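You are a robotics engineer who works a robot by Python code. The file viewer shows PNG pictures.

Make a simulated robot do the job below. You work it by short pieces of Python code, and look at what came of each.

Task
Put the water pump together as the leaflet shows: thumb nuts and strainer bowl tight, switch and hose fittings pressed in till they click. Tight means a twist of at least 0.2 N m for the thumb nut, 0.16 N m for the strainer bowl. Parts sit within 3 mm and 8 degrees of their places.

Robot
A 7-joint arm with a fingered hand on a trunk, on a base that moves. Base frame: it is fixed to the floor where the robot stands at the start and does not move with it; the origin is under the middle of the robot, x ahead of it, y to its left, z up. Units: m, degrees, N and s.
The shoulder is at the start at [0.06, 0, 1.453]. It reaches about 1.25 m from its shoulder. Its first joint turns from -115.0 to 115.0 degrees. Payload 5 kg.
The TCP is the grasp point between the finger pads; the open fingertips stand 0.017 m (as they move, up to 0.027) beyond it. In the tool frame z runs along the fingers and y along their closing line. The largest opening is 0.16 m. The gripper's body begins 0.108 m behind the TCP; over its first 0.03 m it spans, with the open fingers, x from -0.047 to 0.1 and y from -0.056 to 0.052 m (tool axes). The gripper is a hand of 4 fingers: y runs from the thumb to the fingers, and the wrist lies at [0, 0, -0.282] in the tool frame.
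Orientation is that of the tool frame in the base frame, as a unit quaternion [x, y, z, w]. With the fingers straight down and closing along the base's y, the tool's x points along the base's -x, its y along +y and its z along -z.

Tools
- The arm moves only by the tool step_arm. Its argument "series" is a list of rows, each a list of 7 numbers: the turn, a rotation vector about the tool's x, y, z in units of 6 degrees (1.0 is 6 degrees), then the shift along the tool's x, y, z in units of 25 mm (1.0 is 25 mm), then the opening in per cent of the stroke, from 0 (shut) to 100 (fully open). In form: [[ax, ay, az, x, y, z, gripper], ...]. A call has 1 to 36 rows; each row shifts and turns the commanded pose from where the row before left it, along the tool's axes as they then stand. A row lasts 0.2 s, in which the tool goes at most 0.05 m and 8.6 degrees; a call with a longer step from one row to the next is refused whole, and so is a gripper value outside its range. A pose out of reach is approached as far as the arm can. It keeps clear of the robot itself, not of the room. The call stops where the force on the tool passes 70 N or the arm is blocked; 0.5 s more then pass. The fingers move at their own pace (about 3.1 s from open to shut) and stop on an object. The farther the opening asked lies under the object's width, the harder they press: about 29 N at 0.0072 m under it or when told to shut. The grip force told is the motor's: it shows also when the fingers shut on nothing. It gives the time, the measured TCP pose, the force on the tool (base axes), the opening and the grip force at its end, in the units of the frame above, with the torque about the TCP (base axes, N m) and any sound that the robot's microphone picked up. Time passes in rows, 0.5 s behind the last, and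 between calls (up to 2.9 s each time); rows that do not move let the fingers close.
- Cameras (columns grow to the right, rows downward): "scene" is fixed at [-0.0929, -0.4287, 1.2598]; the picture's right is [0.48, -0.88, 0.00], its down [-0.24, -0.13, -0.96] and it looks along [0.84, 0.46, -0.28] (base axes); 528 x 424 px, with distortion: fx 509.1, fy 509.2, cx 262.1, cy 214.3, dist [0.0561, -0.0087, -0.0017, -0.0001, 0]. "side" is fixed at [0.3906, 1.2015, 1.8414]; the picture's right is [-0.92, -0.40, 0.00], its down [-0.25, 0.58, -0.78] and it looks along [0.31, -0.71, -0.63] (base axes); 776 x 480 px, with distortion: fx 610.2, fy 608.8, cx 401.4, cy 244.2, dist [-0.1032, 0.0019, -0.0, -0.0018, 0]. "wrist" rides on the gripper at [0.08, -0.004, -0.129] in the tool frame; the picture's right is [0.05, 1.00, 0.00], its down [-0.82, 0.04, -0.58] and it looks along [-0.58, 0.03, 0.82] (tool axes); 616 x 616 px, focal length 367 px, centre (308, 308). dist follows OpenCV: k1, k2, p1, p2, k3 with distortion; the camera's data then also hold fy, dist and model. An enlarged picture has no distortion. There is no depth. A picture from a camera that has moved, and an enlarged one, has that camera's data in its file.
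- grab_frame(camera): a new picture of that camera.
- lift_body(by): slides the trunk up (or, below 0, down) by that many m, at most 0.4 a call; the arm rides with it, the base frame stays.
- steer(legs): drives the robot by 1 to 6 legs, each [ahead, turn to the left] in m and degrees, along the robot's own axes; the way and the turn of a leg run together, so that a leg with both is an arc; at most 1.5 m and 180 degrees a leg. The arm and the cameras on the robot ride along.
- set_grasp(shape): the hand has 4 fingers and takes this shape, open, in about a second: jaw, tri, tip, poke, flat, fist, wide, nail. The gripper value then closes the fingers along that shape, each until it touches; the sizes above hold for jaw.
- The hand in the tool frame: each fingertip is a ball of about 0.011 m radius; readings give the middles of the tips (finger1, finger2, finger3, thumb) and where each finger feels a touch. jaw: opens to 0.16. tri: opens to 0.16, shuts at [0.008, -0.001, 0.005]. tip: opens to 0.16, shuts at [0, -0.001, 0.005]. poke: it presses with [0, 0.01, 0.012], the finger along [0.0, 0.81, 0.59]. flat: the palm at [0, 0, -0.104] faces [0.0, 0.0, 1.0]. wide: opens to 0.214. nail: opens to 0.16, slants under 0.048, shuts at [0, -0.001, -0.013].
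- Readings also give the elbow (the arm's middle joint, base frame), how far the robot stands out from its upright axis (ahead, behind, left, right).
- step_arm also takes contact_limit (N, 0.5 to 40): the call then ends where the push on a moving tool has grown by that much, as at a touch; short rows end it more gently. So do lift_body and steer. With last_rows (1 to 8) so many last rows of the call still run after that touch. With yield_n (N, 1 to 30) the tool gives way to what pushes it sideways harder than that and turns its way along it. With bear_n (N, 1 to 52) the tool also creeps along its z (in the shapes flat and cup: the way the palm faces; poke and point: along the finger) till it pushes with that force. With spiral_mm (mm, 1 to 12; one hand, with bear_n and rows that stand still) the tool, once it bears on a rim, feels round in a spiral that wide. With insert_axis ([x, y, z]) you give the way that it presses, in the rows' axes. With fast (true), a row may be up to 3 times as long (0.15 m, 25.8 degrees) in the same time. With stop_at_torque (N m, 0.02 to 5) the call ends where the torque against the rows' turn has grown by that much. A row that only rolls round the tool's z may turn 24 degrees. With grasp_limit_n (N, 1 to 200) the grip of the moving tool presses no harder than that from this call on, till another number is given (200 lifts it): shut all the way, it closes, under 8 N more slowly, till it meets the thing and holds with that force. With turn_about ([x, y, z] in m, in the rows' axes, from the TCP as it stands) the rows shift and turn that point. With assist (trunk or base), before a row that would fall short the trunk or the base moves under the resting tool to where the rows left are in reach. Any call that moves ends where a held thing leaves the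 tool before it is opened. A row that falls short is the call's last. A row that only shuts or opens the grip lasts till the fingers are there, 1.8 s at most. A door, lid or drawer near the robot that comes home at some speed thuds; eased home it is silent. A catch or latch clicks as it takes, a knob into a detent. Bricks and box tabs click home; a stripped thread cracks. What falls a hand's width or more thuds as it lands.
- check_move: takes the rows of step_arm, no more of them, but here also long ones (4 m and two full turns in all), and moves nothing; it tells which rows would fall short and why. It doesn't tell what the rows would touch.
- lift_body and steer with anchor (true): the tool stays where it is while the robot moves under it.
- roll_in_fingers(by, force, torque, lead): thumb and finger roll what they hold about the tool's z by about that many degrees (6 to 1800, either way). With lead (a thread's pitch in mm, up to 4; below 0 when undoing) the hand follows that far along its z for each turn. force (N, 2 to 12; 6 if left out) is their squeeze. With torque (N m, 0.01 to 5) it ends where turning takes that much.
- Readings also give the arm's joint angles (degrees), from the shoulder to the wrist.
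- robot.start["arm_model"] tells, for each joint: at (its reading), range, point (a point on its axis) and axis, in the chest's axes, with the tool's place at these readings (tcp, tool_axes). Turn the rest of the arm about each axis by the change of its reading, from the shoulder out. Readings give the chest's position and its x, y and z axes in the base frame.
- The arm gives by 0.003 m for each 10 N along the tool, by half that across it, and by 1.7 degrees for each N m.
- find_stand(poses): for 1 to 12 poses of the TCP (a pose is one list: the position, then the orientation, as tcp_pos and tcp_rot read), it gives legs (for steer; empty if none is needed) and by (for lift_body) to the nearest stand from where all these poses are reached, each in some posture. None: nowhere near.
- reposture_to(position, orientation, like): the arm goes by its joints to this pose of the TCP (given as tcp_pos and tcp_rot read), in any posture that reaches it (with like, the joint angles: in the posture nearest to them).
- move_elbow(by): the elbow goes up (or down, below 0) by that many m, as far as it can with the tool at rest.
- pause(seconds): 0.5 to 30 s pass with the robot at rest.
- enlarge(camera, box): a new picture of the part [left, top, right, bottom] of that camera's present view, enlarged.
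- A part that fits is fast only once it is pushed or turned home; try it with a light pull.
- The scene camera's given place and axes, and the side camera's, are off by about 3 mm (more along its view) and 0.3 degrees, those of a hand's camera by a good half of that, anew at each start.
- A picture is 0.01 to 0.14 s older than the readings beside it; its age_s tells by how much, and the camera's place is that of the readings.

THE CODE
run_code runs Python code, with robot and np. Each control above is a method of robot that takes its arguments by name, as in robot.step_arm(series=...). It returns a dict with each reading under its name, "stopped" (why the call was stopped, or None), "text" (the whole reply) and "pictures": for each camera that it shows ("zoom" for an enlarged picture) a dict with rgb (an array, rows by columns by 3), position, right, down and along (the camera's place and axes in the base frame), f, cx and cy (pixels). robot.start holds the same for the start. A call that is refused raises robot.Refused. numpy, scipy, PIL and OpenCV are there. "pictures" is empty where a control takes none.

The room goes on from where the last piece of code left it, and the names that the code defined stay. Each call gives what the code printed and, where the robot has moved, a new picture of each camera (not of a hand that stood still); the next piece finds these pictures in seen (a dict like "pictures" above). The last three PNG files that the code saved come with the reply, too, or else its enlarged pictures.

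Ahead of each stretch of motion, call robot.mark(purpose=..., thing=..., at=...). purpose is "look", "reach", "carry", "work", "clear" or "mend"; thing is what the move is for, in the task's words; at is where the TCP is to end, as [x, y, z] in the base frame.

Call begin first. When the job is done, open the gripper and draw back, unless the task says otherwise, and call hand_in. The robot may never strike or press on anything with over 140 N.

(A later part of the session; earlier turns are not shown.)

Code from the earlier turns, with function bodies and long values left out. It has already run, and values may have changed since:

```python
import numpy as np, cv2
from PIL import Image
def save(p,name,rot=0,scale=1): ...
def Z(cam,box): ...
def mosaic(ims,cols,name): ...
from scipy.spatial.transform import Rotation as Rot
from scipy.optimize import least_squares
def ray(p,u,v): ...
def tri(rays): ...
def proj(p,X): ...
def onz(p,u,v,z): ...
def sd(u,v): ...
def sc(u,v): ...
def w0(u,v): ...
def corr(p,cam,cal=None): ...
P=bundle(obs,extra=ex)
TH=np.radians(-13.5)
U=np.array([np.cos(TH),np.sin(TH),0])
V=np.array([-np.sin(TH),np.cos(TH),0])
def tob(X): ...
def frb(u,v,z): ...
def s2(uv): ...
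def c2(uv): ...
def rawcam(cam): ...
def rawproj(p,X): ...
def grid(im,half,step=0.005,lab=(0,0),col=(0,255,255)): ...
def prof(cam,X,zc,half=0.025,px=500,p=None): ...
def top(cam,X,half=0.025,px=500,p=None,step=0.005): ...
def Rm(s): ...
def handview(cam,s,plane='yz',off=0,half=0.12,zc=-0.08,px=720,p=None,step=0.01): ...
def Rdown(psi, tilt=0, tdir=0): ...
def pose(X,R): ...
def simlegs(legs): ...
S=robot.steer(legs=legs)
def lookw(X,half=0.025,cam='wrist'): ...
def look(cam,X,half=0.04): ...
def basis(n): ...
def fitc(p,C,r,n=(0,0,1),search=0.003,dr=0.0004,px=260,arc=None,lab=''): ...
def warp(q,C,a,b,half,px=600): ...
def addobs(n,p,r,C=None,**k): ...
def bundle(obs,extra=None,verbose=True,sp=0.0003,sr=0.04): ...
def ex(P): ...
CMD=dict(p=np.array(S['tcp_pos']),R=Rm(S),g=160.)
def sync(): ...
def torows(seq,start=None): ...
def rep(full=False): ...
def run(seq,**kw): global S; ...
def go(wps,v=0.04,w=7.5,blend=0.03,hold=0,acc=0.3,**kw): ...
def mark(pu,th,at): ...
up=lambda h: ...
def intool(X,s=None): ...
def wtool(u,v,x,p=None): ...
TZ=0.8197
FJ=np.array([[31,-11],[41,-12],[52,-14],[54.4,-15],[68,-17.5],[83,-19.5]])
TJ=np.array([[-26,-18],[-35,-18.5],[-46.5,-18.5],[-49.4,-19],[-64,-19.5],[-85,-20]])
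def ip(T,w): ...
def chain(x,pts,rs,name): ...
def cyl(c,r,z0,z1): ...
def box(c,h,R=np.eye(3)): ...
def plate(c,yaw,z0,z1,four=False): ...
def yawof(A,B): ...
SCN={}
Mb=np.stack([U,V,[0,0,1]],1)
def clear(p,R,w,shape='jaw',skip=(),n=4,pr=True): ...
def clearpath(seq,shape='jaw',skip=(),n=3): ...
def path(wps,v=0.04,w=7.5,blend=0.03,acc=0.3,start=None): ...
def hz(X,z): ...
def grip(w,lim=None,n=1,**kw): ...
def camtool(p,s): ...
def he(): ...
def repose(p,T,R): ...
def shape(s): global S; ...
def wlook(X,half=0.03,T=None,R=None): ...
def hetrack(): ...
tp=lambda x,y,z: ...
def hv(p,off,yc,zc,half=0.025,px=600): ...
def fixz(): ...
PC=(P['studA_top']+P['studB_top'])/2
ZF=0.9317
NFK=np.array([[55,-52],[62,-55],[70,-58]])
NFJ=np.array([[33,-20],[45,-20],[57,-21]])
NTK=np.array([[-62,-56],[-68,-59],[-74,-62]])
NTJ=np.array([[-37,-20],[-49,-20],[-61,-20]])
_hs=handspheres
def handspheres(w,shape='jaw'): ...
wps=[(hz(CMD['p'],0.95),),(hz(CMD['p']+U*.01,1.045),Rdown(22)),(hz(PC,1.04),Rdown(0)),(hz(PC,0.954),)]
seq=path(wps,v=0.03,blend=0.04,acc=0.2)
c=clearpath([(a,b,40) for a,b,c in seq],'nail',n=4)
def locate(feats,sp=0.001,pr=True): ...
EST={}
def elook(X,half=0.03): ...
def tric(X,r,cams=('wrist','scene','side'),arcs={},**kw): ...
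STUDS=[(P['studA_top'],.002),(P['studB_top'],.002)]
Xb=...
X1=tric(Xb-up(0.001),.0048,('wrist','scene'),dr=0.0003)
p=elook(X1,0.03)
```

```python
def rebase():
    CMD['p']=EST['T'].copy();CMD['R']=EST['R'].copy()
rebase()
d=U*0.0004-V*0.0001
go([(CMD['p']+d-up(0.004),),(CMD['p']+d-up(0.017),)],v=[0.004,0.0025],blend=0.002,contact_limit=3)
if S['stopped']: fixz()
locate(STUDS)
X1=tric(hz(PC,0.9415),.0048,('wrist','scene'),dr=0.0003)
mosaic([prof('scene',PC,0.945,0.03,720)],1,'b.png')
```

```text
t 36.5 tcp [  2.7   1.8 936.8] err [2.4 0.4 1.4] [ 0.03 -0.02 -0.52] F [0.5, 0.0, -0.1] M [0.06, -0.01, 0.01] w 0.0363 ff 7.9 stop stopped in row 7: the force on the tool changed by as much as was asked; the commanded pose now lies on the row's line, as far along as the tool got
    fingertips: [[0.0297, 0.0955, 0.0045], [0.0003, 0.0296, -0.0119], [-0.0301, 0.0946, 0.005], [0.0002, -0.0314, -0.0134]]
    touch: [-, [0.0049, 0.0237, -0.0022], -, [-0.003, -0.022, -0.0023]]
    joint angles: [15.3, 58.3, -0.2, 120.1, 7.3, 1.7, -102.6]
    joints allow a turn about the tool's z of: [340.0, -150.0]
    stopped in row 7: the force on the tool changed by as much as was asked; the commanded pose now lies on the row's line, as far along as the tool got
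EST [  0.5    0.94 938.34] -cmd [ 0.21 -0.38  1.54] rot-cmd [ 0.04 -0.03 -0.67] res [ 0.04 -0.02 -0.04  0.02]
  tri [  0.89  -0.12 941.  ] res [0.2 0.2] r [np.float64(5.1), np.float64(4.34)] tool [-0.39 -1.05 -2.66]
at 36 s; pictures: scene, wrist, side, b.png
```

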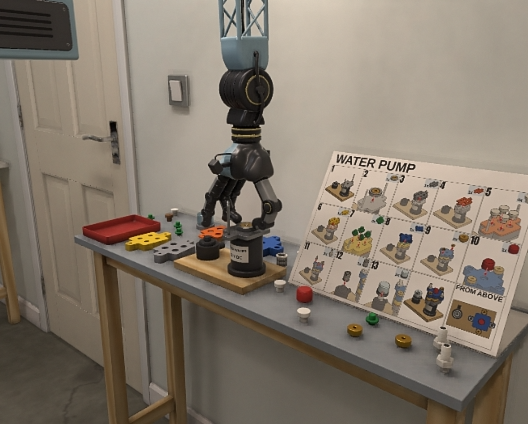

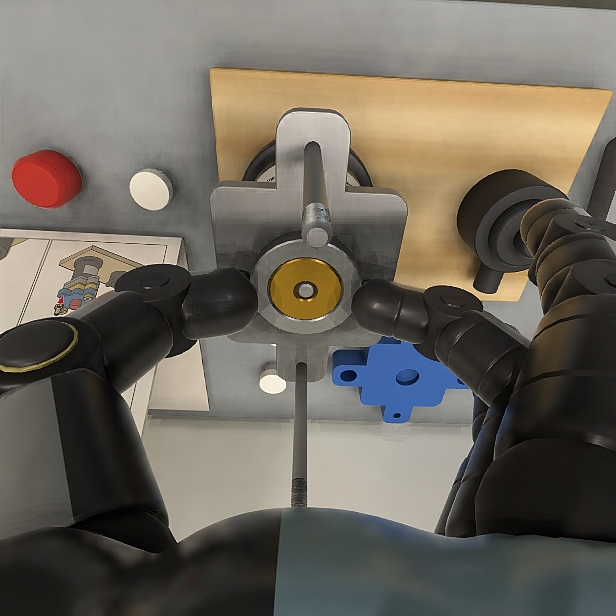

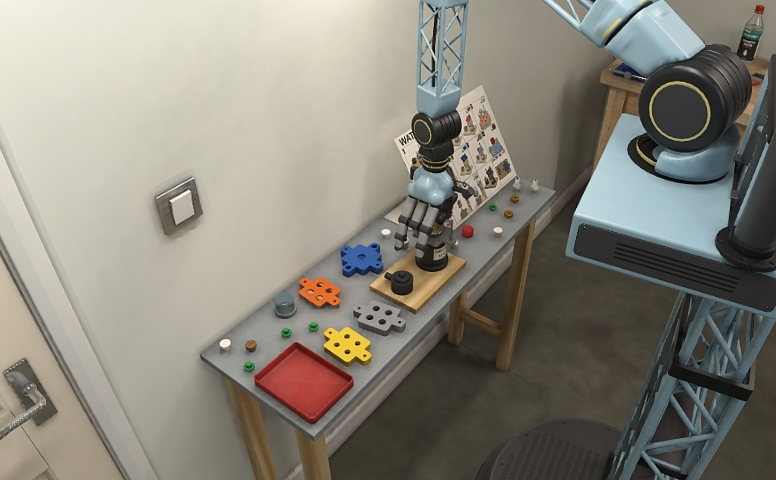

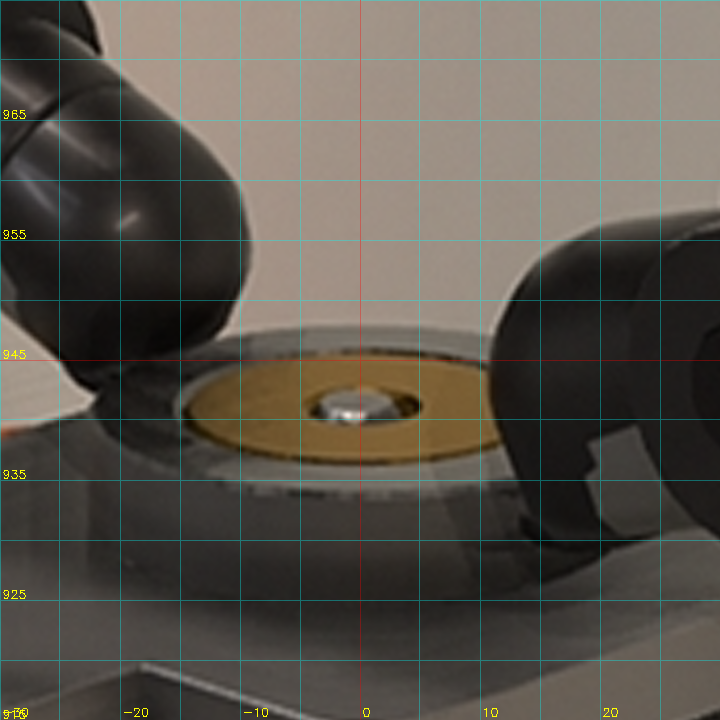

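```python
_hs2=handspheres
def handspheres(w,shape='jaw'):
    sp,nm=_hs2(w,shape);ex_=[]
    if shape!='nail' or w>50:
        def nailpt(J,T,a,b,sg):
            d=(T-J)/np.linalg.norm(T-J);o=np.array([d[1],-d[0]])*sg;return T+a*d+b*o
        T=np.array([w/2+10.2,5.8]);q=nailpt(ip(FJ,w),T,9.5,6.5,1)
        for x in ((30,0,-30) if shape=='jaw' else (0,)):
            for dx in(-4,4): ex_.append((x+dx,q[0],q[1],1.5))
        T=np.array([-w/2-12.4,4.2]);q=nailpt(ip(TJ,w),T,11,8.5,-1)
        for dx in(-5,5): ex_.append((dx,q[0],q[1],1.5))
        return np.vstack([sp,np.array(ex_)/1000]),nm+['nail']*len(ex_)
    return sp,nm
SCN['strpost']=cyl((0,.1245),.009,TZ,.886);SCN['strboss']=cyl((0,.1245),.0195,TZ,.877)
yg=yawof(P['grA'],P['grB']);ax=(P['grB']-P['grA']);ax[2]=0;ax/=np.linalg.norm(ax)
for s in(0,.004,.008,.012):
    for w in(80,82):
        print(s,w,clear(hz(P['grey']+ax*s,TZ+.021),Rdown(yg),w,'jaw',n=4))
```

```text
0 80 [(1.5, 'yellow', 'f3_2'), (2.0, 'grey', 'th_2'), (3.4, 'board', 'th_2'), (6.2, 'strbody', 'th_1')]
0 82 [(0.8, 'yellow', 'f3_2'), (2.5, 'board', 'th_2'), (3.0, 'grey', 'th_2'), (5.7, 'strbody', 'th_1')]
0.004 80 [(0.7, 'yellow', 'f3_2'), (2.0, 'grey', 'f2_2'), (4.2, 'board', 'th_2'), (7.0, 'strbody', 'th_1')]
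0.004 82 [(-0.1, 'yellow', 'f3_2'), (3.0, 'grey', 'f1_2'), (3.3, 'board', 'th_2'), (6.5, 'strbody', 'th_1')]
0.008 80 [(-0.2, 'yellow', 'f3_2'), (2.0, 'grey', 'th_2'), (4.9, 'board', 'th_2'), (8.0, 'strbody', 'th_1')]
0.008 82 [(-0.9, 'yellow', 'f3_2'), (3.0, 'grey', 'f2_2'), (4.0, 'board', 'th_2'), (7.5, 'strbody', 'th_1')]
0.012 80 [(-1.0, 'yellow', 'f3_2'), (2.0, 'grey', 'f2_2'), (5.7, 'board', 'th_2'), (9.2, 'strbody', 'th_1')]
0.012 82 [(-1.7, 'yellow', 'f3_2'), (3.0, 'grey', 'f1_2'), (4.8, 'board', 'th_2'), (8.9, 'strbody', 'th_1')]
at 36 s; pictures: none, as the robot has not moved
```

```python
rebase()
mark('clear','bearing',hz(PC,1.03))
grip(49,200,n=1)
G=P['grey'].copy()
mark('reach','grey plate',hz(G,TZ+.021))
wps=[(hz(CMD['p'],1.035),),(hz(CMD['p']+V*0.10,1.035),Rdown(5)),(hz(G,0.945),Rdown(yg))]
seq=path(wps,blend=0.04);print(len(seq),clearpath(seq,'nail',skip=['flange']),clear(hz(G,0.945),Rdown(yg),160,'tip'))
run(seq)
shape('jaw')
wps=[(hz(G,TZ+.052),None,80)]
seq=path(wps,v=0.015);print(len(seq),clearpath(seq,'jaw'))
run(seq)
```

```text
t 38.0 tcp [  2.7   1.8 936.8] err [ 2.2  0.8 -1.5] [-0.01  0.01  0.15] F [-0.1, 0.4, 0.7] M [0.0, 0.01, 0.0] w 0.0492 ff 0.0 stop None
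    mean force: [-0.28, -0.04, 0.36]
    fingertips: [[0.0298, 0.1239, -0.0137], [0.0, 0.0353, -0.0102], [-0.0304, 0.1236, -0.0137], [0.0, -0.0364, -0.0135]]
    joint angles: [15.2, 58.3, -0.2, 120.1, 7.3, 1.7, -102.6]
    joints allow a turn about the tool's z of: [340.0, -150.0]
12 [(20.2, 'motor', 'th_2', 0), (44.2, 'studB', 'sq0', 0), (45.0, 'studA', 'sq0', 0)] [(42.9, 'strpost', 'th_2'), (51.4, 'strboss', 'th_2'), (59.4, 'strbody', 'th_2'), (65.5, 'strport', 'th_2')]
t 40.9 tcp [-14.9 232.5 943.9] err [-0.5  1.7 -1.1] [-0.25  0.06  0.17] F [0.4, -0.5, 0.0] M [-0.08, 0.04, 0.01] w 0.0492 ff 0.0 stop None
    fingertips: [[0.0299, 0.125, -0.0144], [0.0, 0.0353, -0.0102], [-0.0304, 0.1236, -0.0137], [0.0, -0.0364, -0.0135]]
    joint angles: [-11.7, 57.7, -1.0, 118.4, 8.1, 4.1, -88.5]
    joints allow a turn about the tool's z of: [320.0, -160.0]
t 41.8 tcp [-14.9 232.5 944. ] err [-0.5  1.7 -1. ] [-0.25  0.06  0.17] F [-0.4, 0.8, 0.1] M [-0.02, -0.01, 0.0] w 0.1589 ff 0.0 stop None
    fingertips: [[0.0301, 0.0922, 0.006], [-0.0002, 0.0873, 0.0077], [-0.0296, 0.091, 0.0063], [0.0001, -0.088, 0.0063]]
    joint angles: [-11.7, 57.7, -1.0, 118.5, 8.1, 4.1, -88.6]
9 [(14.7, 'strbody', 'th_2', 8), (18.7, 'grey', 'nail', 8), (19.8, 'board', 'nail', 8)]
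t 44.1 tcp [-14.4 230.9 870.3] err [-0.   0.  -1.4] [-0.25  0.06  0.17] F [-0.2, -0.3, -0.8] M [-0.03, -0.01, -0.02] w 0.0738 ff 0.1 stop None
    fingertips: [[0.0295, 0.0463, 0.0062], [-0.0004, 0.0463, 0.0059], [-0.0299, 0.0477, 0.0047], [-0.0002, -0.0498, 0.0041]]
    joint angles: [-11.0, 66.4, -0.3, 113.5, 6.9, 0.2, -87.7]
    joints allow a turn about the tool's z of: [360.0, -250.0]
at 44 s; pictures: scene, wrist, side
```

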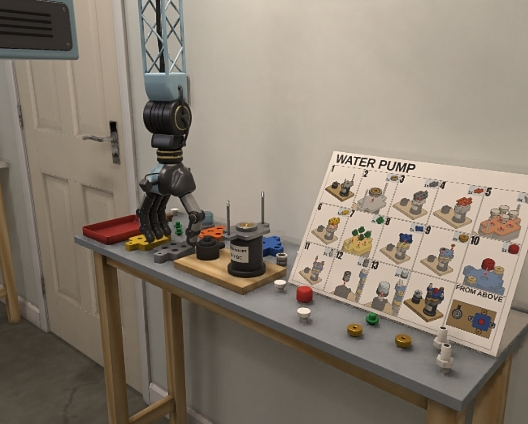

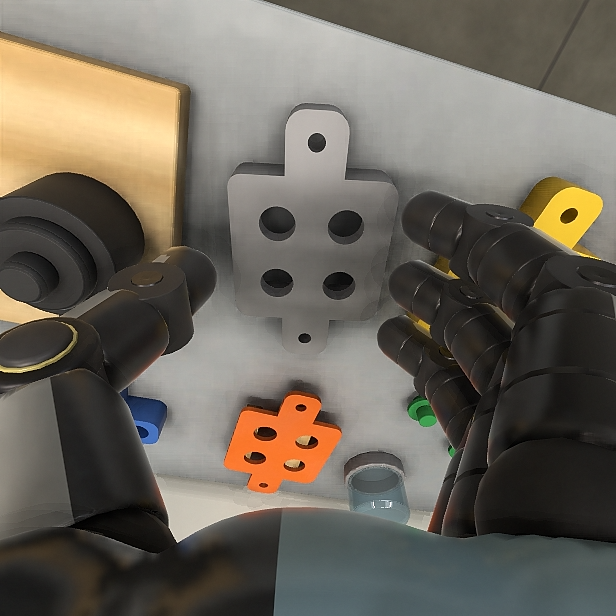

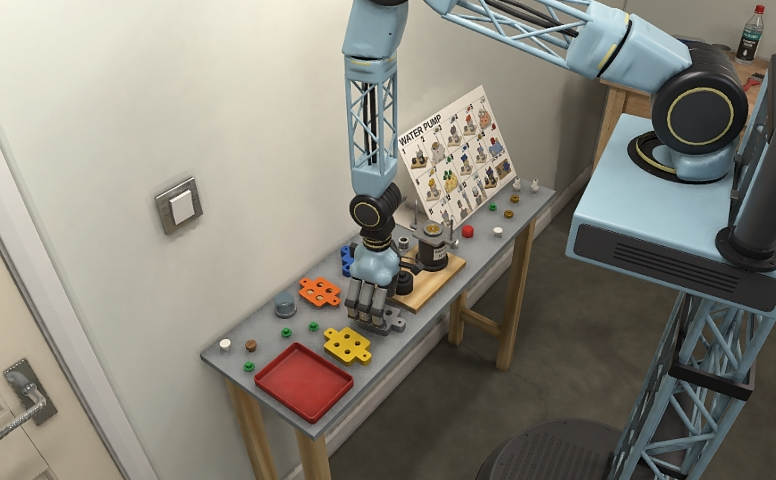

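```python
print(torows(seq,dict(p=seq[0][0],R=seq[0][1],g=80))[-1])
def platefeats(A,B,r4=None,z=None):
    C=(A+B)/2;a=(B-A)/np.linalg.norm(B-A);b=np.cross([0,0,1],a)
    ft=[(C-a*.052,.0037),(C+a*.052,.0037)]
    if r4: ft+=[(C+a*i*.016+b*j*.016,r4) for i in(-1,1) for j in(-1,1)]
    return ft
locate(platefeats(P['grA'],P['grB'],.0085));mosaic(EST['ims'],6,'a.png');print([round(f['r']*1000,2) for f in EST['fs']])
rebase()
go([(hz(G,TZ+.043),Rdown(yg),82)],v=0.004,hold=1)
```

```text
[0.0, 0.0, 0.0, 0.0, 0.0, 0.22868, 50.0]
EST [-16.15 229.54 871.51] -cmd [-1.76 -1.35 -0.19] rot-cmd [-0.27  0.03  0.09] res [ 0.02 -0.02 -0.02  0.   -0.    0.01  0.    0.   -0.03  0.02  0.03 -0.02]
[np.float64(3.7), np.float64(3.7), np.float64(8.46), np.float64(8.46), np.float64(8.46), np.float64(8.46)]
t 45.1 tcp [-12.8 231.6 861.2] err [ 1.6  0.7 -1.5] [ 0.5  -0.13  0.06] F [0.5, 0.0, -1.1] M [0.0, -0.01, 0.0] w 0.0805 ff 0.0 stop None
    fingertips: [[0.0296, 0.0504, 0.0066], [0.0003, 0.0514, 0.0058], [-0.0298, 0.0513, 0.0062], [-0.0008, -0.0531, 0.004]]
    joint angles: [-10.1, 67.4, 0.4, 112.7, 6.5, -0.1, -87.8]
    joints allow a turn about the tool's z of: [360.0, -250.0]
at 45 s; pictures: scene, wrist, side, a.png
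```

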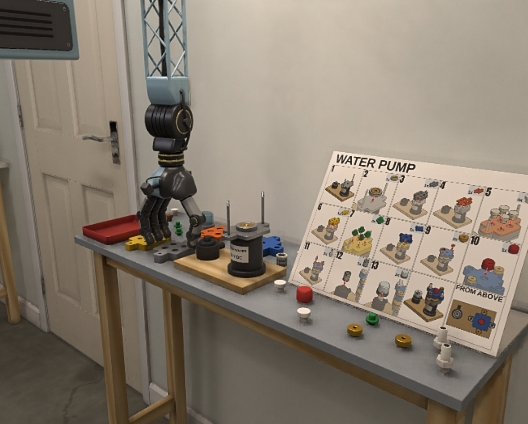

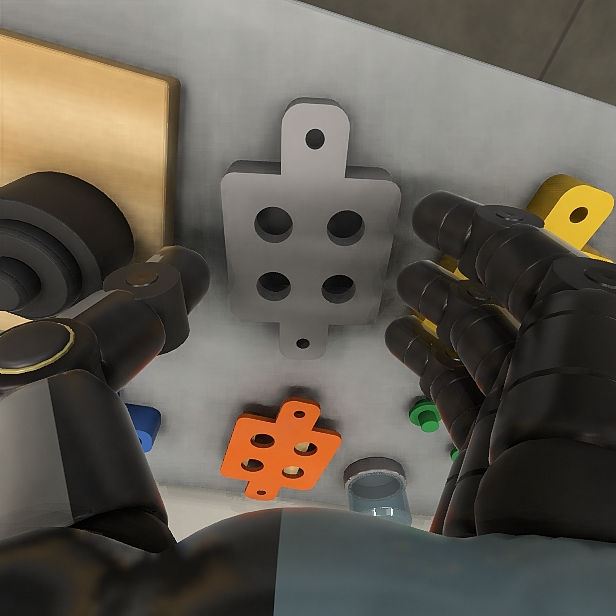

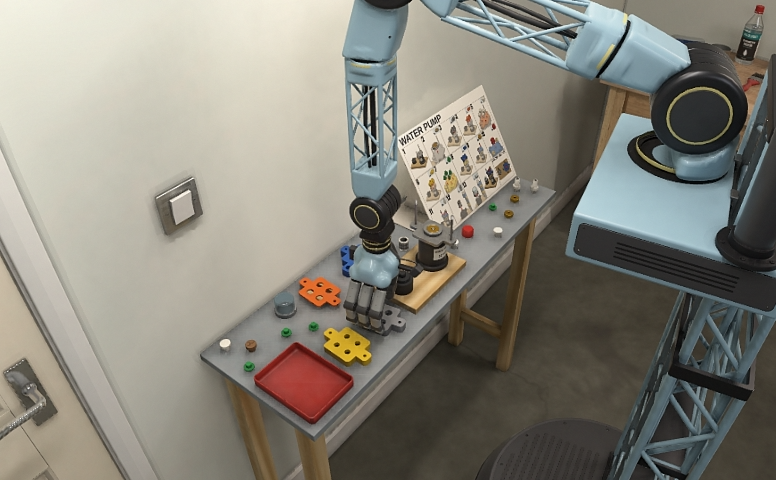

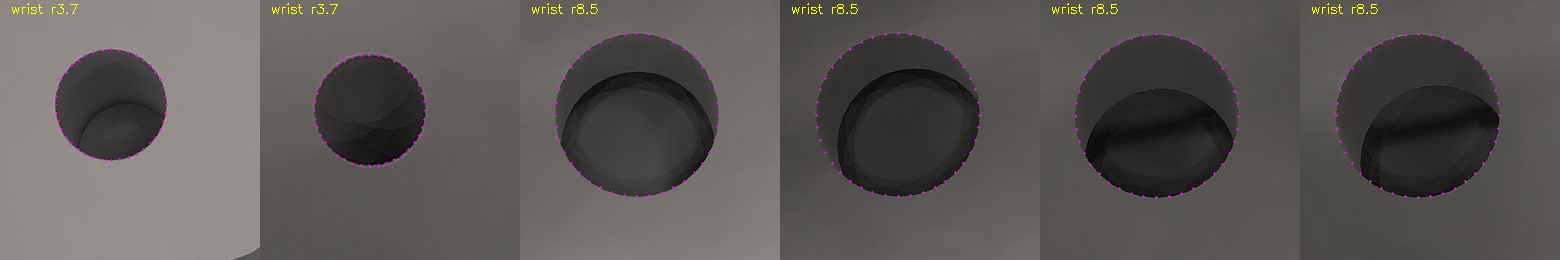

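```python
def rebase(kr=0.0):
    CMD['p']=EST['T'].copy()
    if kr: CMD['R']=Rot.from_rotvec(kr*Rot.from_matrix(EST['R']@CMD['R'].T).as_rotvec()).as_matrix()@CMD['R']
locate(platefeats(P['grA'],P['grB'],.0085));rebase(0.5)
Rg=Rdown(yg)
g=G+Rg[:,1]*0.0002
go([(hz(g,TZ+.036),Rg),(hz(g,TZ+.0215),)],v=0.005,blend=0.003,contact_limit=3)
if S['stopped']: fixz()
locate(platefeats(P['grA'],P['grB'],.0085));
```

```text
EST [-13.51 230.79 863.3 ] -cmd [ 0.88 -0.1   0.6 ] rot-cmd [ 0.4  -0.04  0.06] res [ 0.03 -0.02  0.   -0.   -0.02  0.01 -0.01  0.01 -0.02  0.02  0.01 -0.01]
t 46.5 tcp [-13.6 234.2 840.1] err [ 0.8  3.1 -1.1] [-0.09 -0.14  0.29] F [-0.8, -0.6, 0.6] M [0.01, 0.04, -0.02] w 0.0805 ff 0.0 stop None
    fingertips: [[0.0296, 0.0504, 0.0066], [0.0003, 0.0514, 0.0058], [-0.0298, 0.0513, 0.0062], [-0.0008, -0.0531, 0.004]]
    joint angles: [-10.8, 70.0, 0.1, 111.0, 6.5, -1.2, -87.3]
    joints allow a turn about the tool's z of: [360.0, -180.0]
EST [-14.71 232.1  840.96] -cmd [-0.29  1.01 -0.24] rot-cmd [-0.03 -0.16  0.1 ] res [ 0.03  0.01 -0.03  0.02  0.02 -0.02  0.01 -0.03 -0.03  0.02 -0.   -0.01]
at 47 s; pictures: scene, wrist, side, 317_zoom.png, 318_zoom.png, 319_zoom.png
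```

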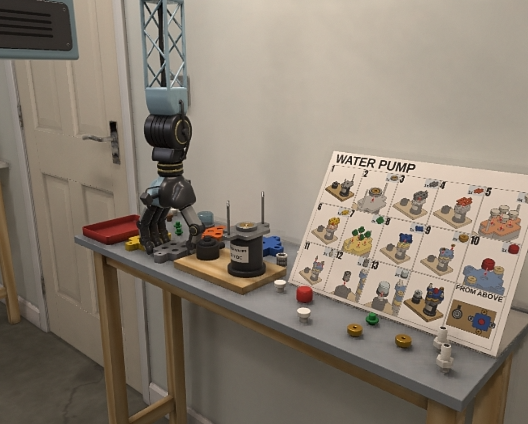

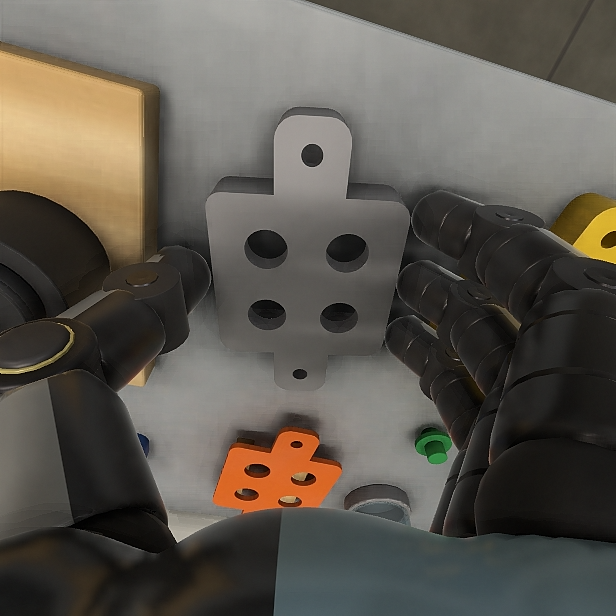

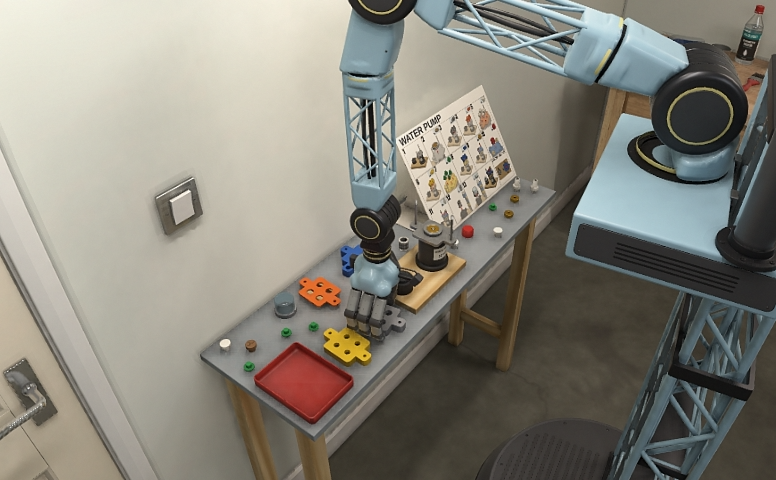

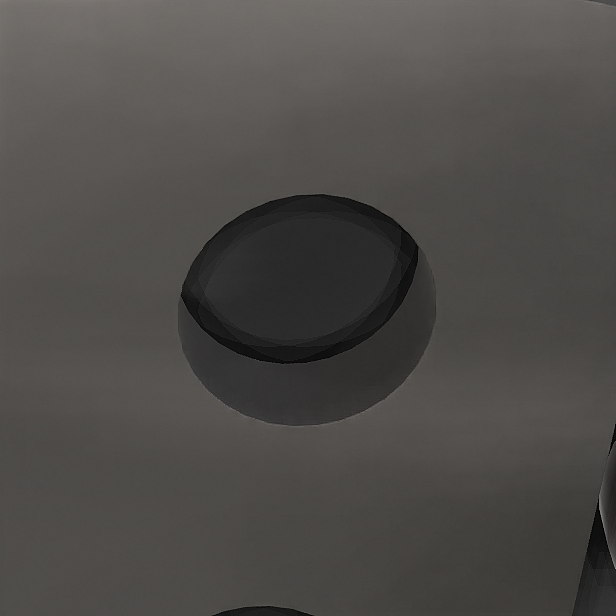

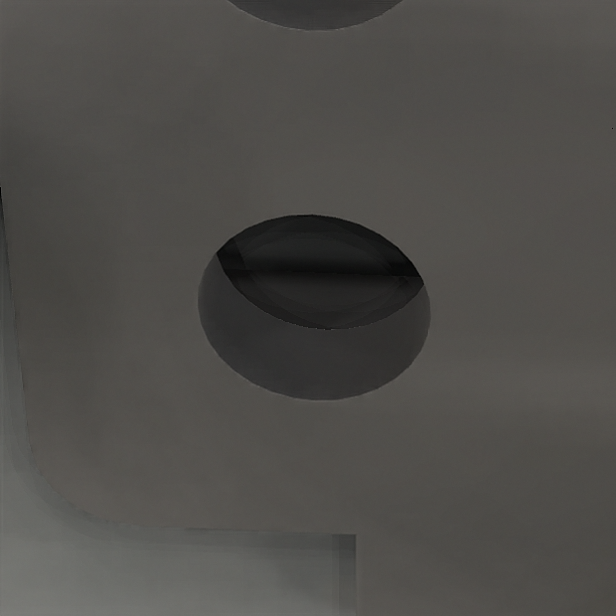

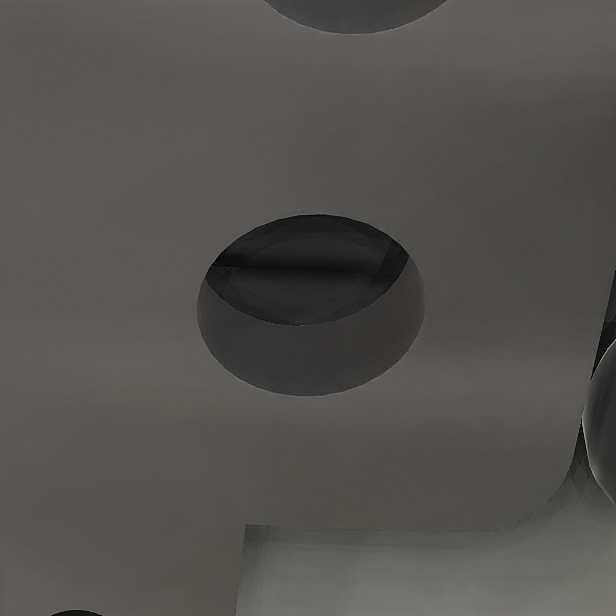

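```python
rebase()
def tiny():
    Image.new('RGB',(8,8)).save('z.png')
grip(66,20,n=2)
mark('carry','grey plate',hz(PC,ZF+0.0213))
go([(CMD['p']+up(0.03),)],v=0.012)
tiny()
```

```text
t 47.9 tcp [-13.4 234.5 840.3] err [ 1.3  2.5 -0.7] [ 0.02 -0.11  0.29] F [-0.9, 1.5, -0.3] M [0.03, 0.01, -0.02] w 0.0699 ff 18.2 stop None
    mean force: [-0.1, 0.27, -0.07]
    fingertips: [[0.0298, 0.0456, 0.0061], [-0.0004, 0.0457, 0.0062], [-0.0296, 0.0457, 0.0067], [-0.0002, -0.0482, 0.0044]]
    touch: [[0.0314, 0.039, 0.0059], [-0.0002, 0.0381, 0.0063], [-0.0303, 0.0378, 0.006], [-0.001, -0.0384, 0.0038]]
    joint angles: [-10.7, 70.0, 0.1, 111.1, 6.4, -1.3, -87.3]
    joints allow a turn about the tool's z of: [360.0, -180.0]
t 49.2 tcp [-14.1 233.1 869.6] err [ 0.6  1.1 -1.4] [-0.09 -0.14  0.29] F [0.4, -0.5, -2.6] M [0.04, -0.03, 0.02] w 0.07 ff 16.5 stop None
    fingertips: [[0.0298, 0.0456, 0.0061], [-0.0004, 0.0457, 0.0062], [-0.0296, 0.0457, 0.0067], [-0.0002, -0.0482, 0.0044]]
    touch: [[0.0298, 0.0383, 0.0059], [0.0002, 0.0381, 0.0054], [-0.0302, 0.0381, 0.0049], [-0.0004, -0.0381, 0.0037]]
    joint angles: [-10.9, 66.6, -0.1, 113.4, 6.1, -0.2, -86.8]
    joints allow a turn about the tool's z of: [360.0, -250.0]
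at 49 s; pictures: scene, wrist, side, z.png
```

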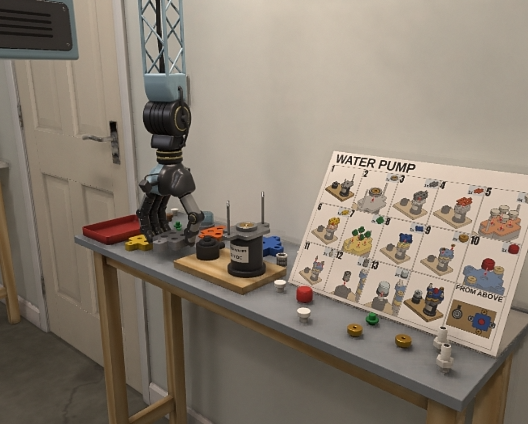

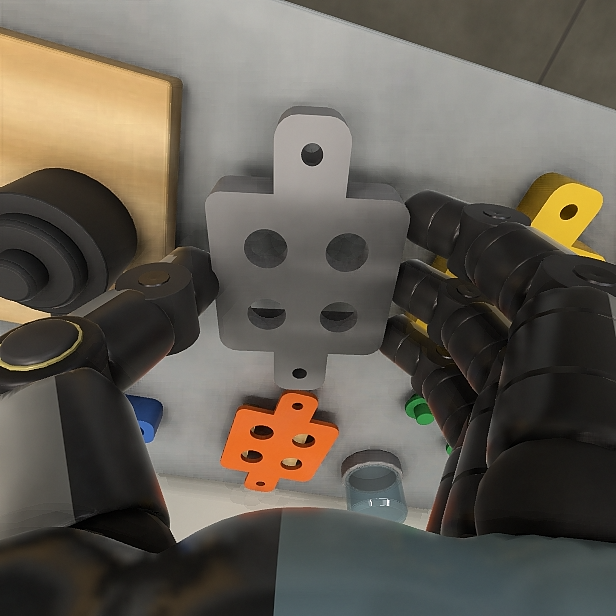

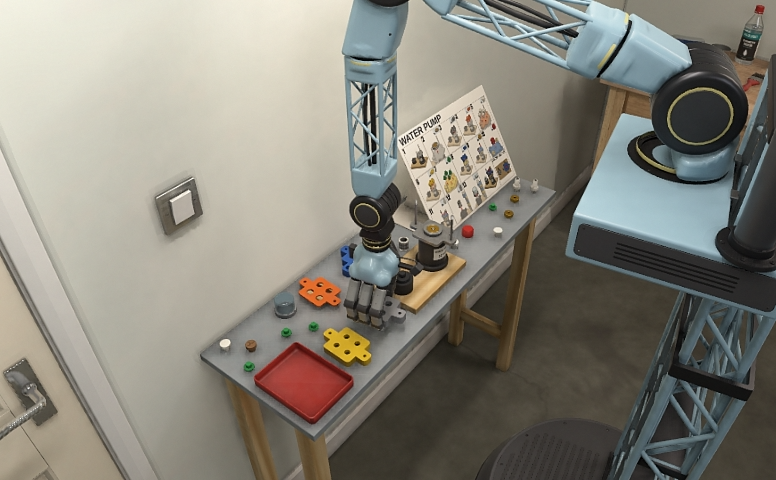

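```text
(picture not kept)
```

```python
def pfe(r4=None,blue=False):
    ft=[(np.array([-.052,0,0]),.0037),(np.array([.052,0,0]),.0037)]
    if r4: ft+=[(np.array([i*.016,j*.016,0]),r4) for i in(-1,1) for j in(-1,1)]
    if blue: ft+=[(np.zeros(3),.0104),(np.array([0,.052,0]),.0074),(np.array([0,-.052,0]),.0074)]
    return ft
Q0=np.diag([-1.,1,-1])
def inhand(ft,t0,Q=Q0,search=0.003,pr=True):
    T,R=CMD['p'],CMD['R'];fs=[]
    for x,r in ft:
        X=T+R@(t0+Q@x);fs.append(fitc(wlook(X,r+.008,T,R),X,r,n=R@Q[:,2],dr=0.0002,search=search))
    def res(y):
        Qn=Rot.from_rotvec(y[3:]).as_matrix()@Q;r=[]
        for (x,_),f in zip(ft,fs):
            X=T+R@(t0+y[:3]+Qn@x);q=corr(f['p'],'wrist');r+=list((proj(q,X)[0]-f['uv'])*np.linalg.norm(X-q['position'])/q['f']/0.00005)
        return np.r_[r,y[:3]/0.005,y[3:]/0.1]
    s=least_squares(res,np.zeros(6),x_scale=0.001,loss='soft_l1',f_scale=3)
    t=t0+s.x[:3];Qn=Rot.from_rotvec(s.x[3:]).as_matrix()@Q
    if pr: print('inhand',np.round(t*1000,2),'rot',np.round(np.degrees(Rot.from_matrix(Qn@Q0.T).as_rotvec()),2),'res',np.round(np.abs(s.fun[:-6]).max()*.05,2))
    EST['ims']=[f['im'] for f in fs];return t,Qn
th,Qh=inhand(pfe(.0085),np.array([0,0,.0013]))
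YP=yawof(P['studA_top'],P['studB_top']);QP=Rot.from_euler('z',YP+np.degrees(TH),degrees=True).as_matrix()
def toolfor(X,Qw,t,Q):
    R=Qw@Q.T;return X-R@t,R
Th,Rh=toolfor(hz(PC,PC[2]+0.020+0.006),QP,th,Qh);print(tob(Th))
SCN.pop('grey',None)
wps=[(hz(CMD['p']-V*0.02,0.97),),(Th+V*0.11+up(0.02),Rh),(Th+up(0.018),),(Th,)]
seq=path(wps,v=[.04,.04,.035,.015],blend=[0.04,0.04,0.015]);c=clearpath(seq);print(len(seq),c)
print([np.round(tob(s[0])*1000).tolist() for s in seq])
```

```text
inhand [ 0.15 -1.36  1.44] rot [0.24 0.26 0.16] res 0.02
[0.0004 0.0017 1.0307]
13 [(22.0, 'strbody', 'th_2', 0), (26.6, 'board', 'nail', 0), (26.6, 'strboss', 'th_2', 0)]
[[-15.0, 230.0, 879.0], [-15.0, 227.0, 898.0], [-15.0, 221.0, 927.0], [-14.0, 209.0, 962.0], [-11.0, 185.0, 991.0], [-6.0, 156.0, 1015.0], [-2.0, 126.0, 1037.0], [-0.0, 94.0, 1048.0], [0.0, 61.0, 1050.0], [0.0, 29.0, 1049.0], [0.0, 7.0, 1048.0], [0.0, 2.0, 1037.0], [0.0, 2.0, 1031.0]]
at 49 s; pictures: 328_zoom.png, 329_zoom.png, 330_zoom.png
```

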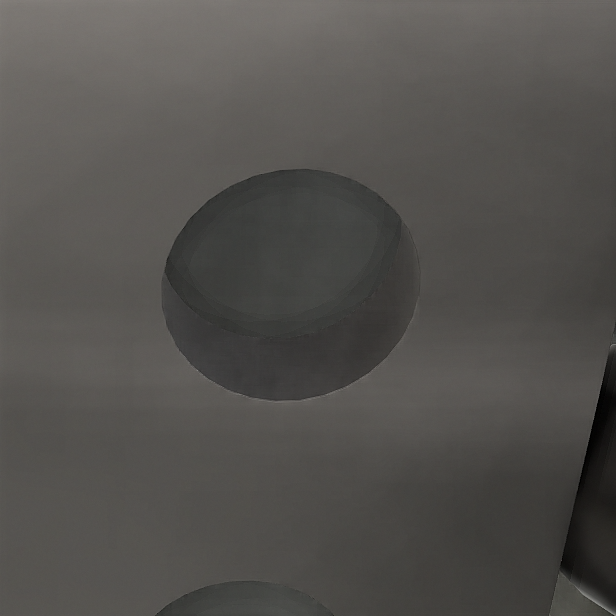

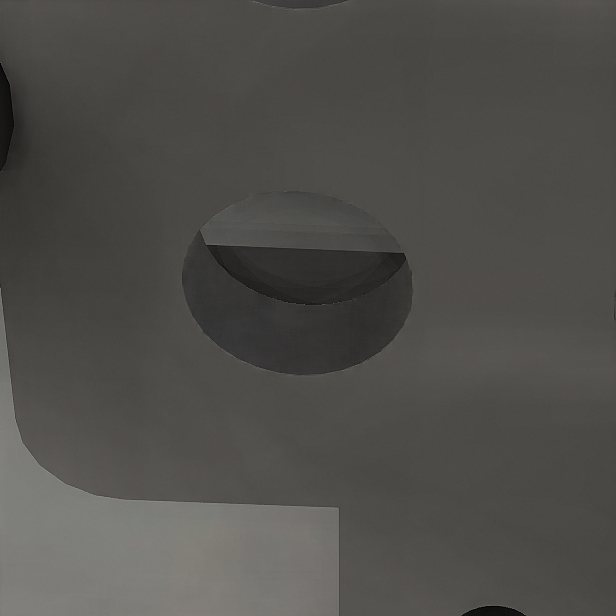

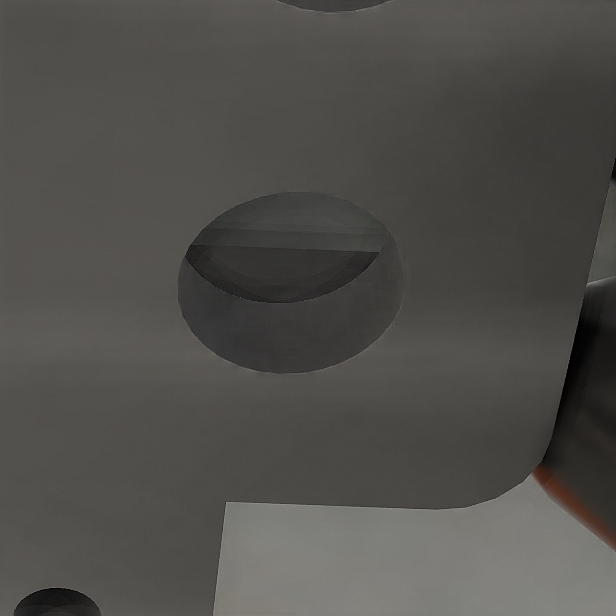

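```python
run(seq)
def visible(X,T=None,R=None,margin=0.006):
    # is a world point seen by the wrist camera (hand model and image border only)
    T=CMD['p'] if T is None else T;R=CMD['R'] if R is None else R
    t,M=he();L=M.T@(R.T@(X-T)-t);u,v=L[:2]/L[2]*366.6+308
    if not(L[2]>0 and 25<u<591 and 25<v<480): return False
    sp,_=handspheres(max(S['grip_width']*1000,0),S['shape']);sp=sp[sp[:,2]>-0.115];d=R.T@(X-T)-t;n=np.linalg.norm(d);d/=n
    s=np.clip((sp[:,:3]-t)@d,0,n);return bool((np.linalg.norm(t+s[:,None]*d-sp[:,:3],axis=1)>sp[:,3]+margin*s/n).all())
STAT={'w1':.012,'w2':.012,'w3':.012,'red':.0125,'screen':.0096,'blueR':.0074,'blue':.0104,'blueB':.0037,'g1':.006}
print([n for n in STAT if visible(P[n])])
th,Qh=inhand(pfe(.0085),th,Qh)
ims=[]
for cam in('scene','side'):
    for x,r in pfe()[:2]:
        X=CMD['p']+CMD['R']@(th+Qh@x);f=fitc(look(cam,X,0.02),X,r,dr=0.0002,search=0.003);ims.append(f['im']);print(cam,tob(f['X'])*1000)
mosaic(ims,4,'a.png');mosaic([look('scene',hz(PC,1.015),0.06)['rgb'],look('side',hz(PC,1.015),0.06)['rgb']],2,'b.png')
```

```text
t 52.3 tcp [   1.2    4.2 1029.5] err [ 0.8  2.5 -1.2] [-0.1   0.05  0.13] F [1.0, -0.5, -1.0] M [-0.03, -0.02, -0.02] w 0.0699 ff 17.4 stop None
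    fingertips: [[0.0298, 0.0456, 0.0061], [-0.0004, 0.0457, 0.0062], [-0.0296, 0.0457, 0.0067], [-0.0002, -0.0482, 0.0044]]
    touch: [[0.0308, 0.0377, 0.006], [0.0002, 0.0382, 0.0065], [-0.0299, 0.0382, 0.006], [-0.0005, -0.0381, 0.0037]]
    joint angles: [14.4, 47.0, -0.9, 124.8, 5.6, 8.1, -101.1]
    joints allow a turn about the tool's z of: [340.0, -140.0]
['w2', 'w3', 'red', 'screen', 'blueR', 'blue']
inhand [ 0.08 -1.37  1.36] rot [0.29 0.36 0.15] res 0.02
scene [ -51.3451    1.1381 1029.4654]
scene [  53.9145   -2.5955 1029.3004]
side [ -51.1951    1.6981 1029.4654]
side [  53.7345   -2.6655 1029.3004]
at 52 s; pictures: scene, wrist, side, a.png, b.png
```

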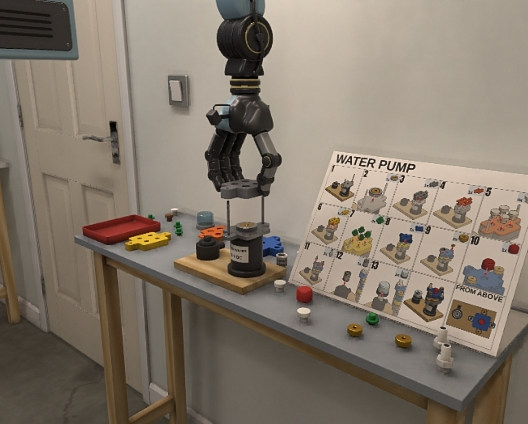

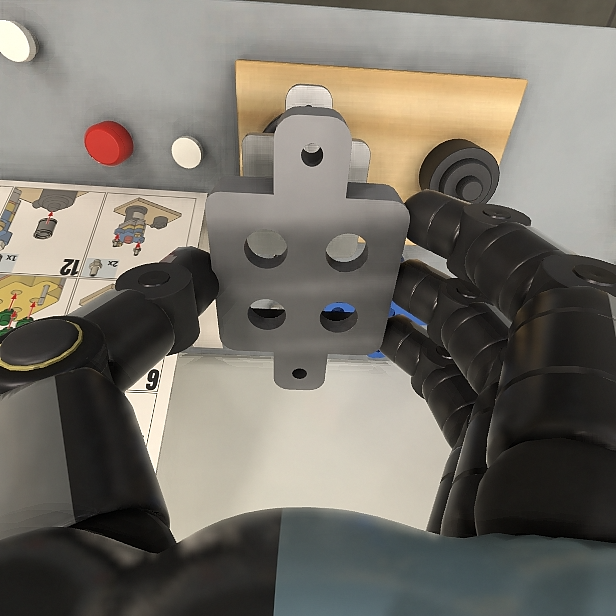

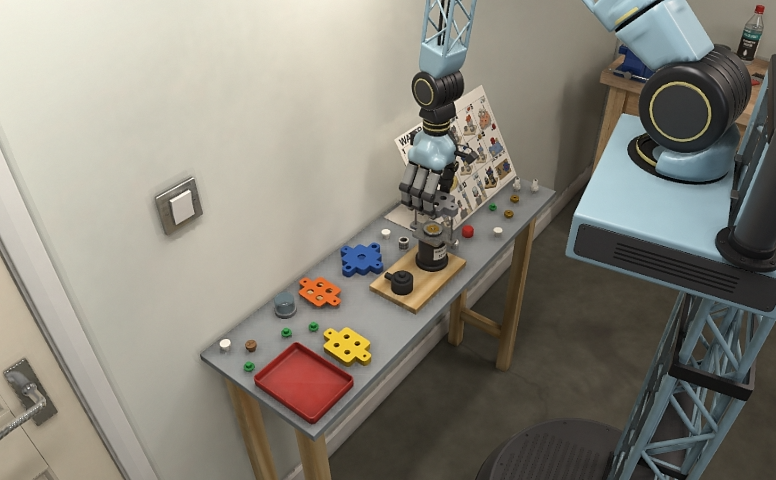

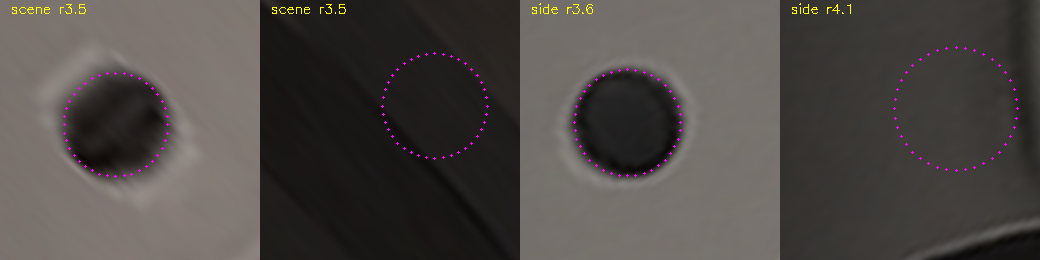

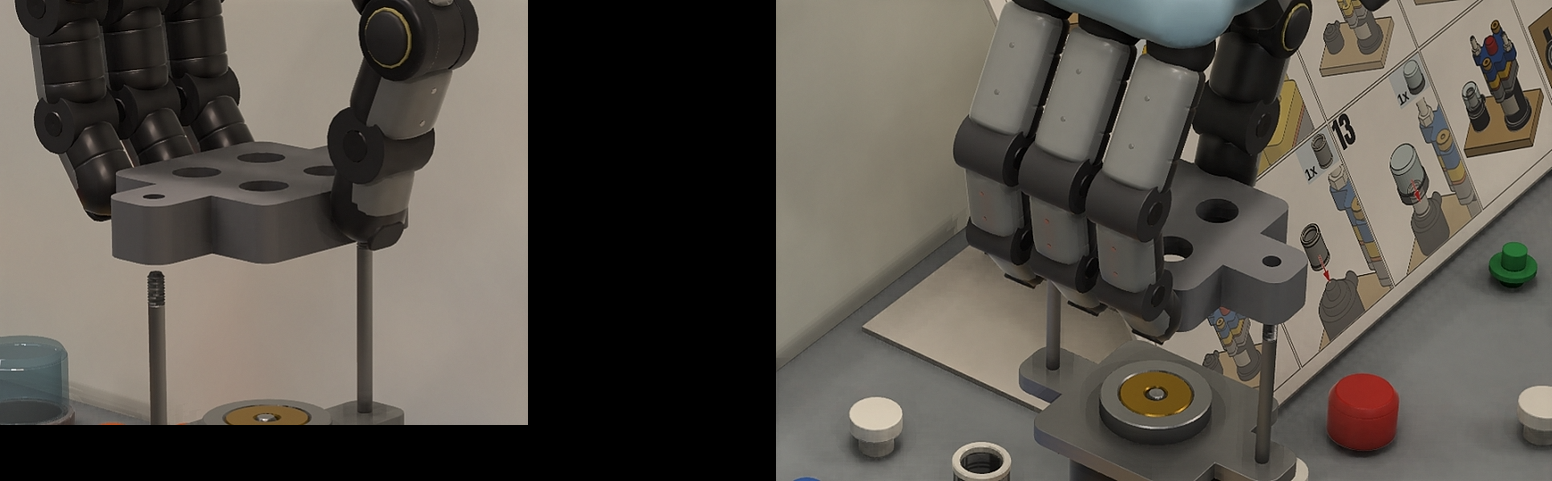

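```python
locate([(P[n],STAT[n]) for n in('w2','red','w1')])
T,R=EST['T'],EST['R']
for x in(-.052,.052): print('hole bottom',np.round(tob(T+R@(th+Qh@np.array([x,0,-.02])))*1000,2),'top',np.round(tob(T+R@(th+Qh@np.array([x,0,0])))*1000,2))
print(tob(P['studA_top'])*1000,tob(P['studB_top'])*1000)
XA=tric(T+R@(th+Qh@np.array([-.052,0,0])),.0036,('scene','side'))
mosaic(EST['ims'],5,'a.png')
```

```text
EST [   1.1     2.81 1030.08] -cmd [ 0.72  1.14 -0.67] rot-cmd [-0.15  0.12  0.17] res [-0.    0.12  0.08 -0.19 -0.06  0.06]
hole bottom [ -51.04    1.11 1008.91] top [ -50.97    1.18 1028.91]
hole bottom [  52.96    1.63 1008.52] top [  53.03    1.7  1028.52]
[ -51.6733    0.2132 1003.3653] [  52.1596    0.4152 1003.2312]
  tri [ -51.09    1.42 1029.35] res [0.04 0.04] r [np.float64(3.45), np.float64(3.6)] tool [52.19 -0.98  0.6 ]
at 52 s; pictures: a.png
```

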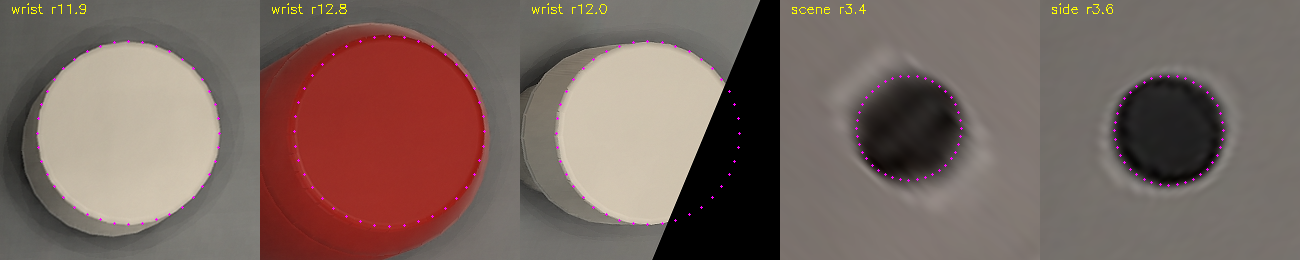

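```python
rebase()
d=-U*0.00065-V*0.0012
a=CMD['p']+d
go([(a-up(0.003),),(a-up(0.010),),(hz(a,0.957),),(hz(a,0.9510),)],v=[0.002,0.003,0.005,0.002],blend=0.001,contact_limit=5)
if S['stopped']: fixz()
mosaic([look('scene',hz(PC,0.96),0.06)['rgb'],look('side',hz(PC,0.96),0.06)['rgb']],2,'b.png')
```

```text
t 54.5 tcp [   1.8    1.  1007.9] err [ 1.4 -0.7 56.9] [-0.1   0.05  0.13] F [-0.6, -0.4, -0.9] M [0.02, 0.04, -0.02] w 0.0699 ff 17.9 stop stopped in row 9: the force on the tool changed by as much as was asked; the commanded pose now lies on the row's line, as far along as the tool got
    fingertips: [[0.03, 0.0461, 0.0075], [-0.0004, 0.0457, 0.0062], [-0.0299, 0.0452, 0.0069], [-0.0002, -0.0482, 0.0044]]
    touch: [[0.0303, 0.0382, 0.0071], [0.0008, 0.0388, 0.0057], [-0.0298, 0.0385, 0.0065], [0.0002, -0.0374, 0.0039]]
    joint angles: [14.9, 49.6, -0.6, 124.0, 5.0, 6.4, -100.8]
    joints allow a turn about the tool's z of: [340.0, -140.0]
    stopped in row 9: the force on the tool changed by as much as was asked; the commanded pose now lies on the row's line, as far along as the tool got
at 54 s; pictures: scene, wrist, side, b.png
```

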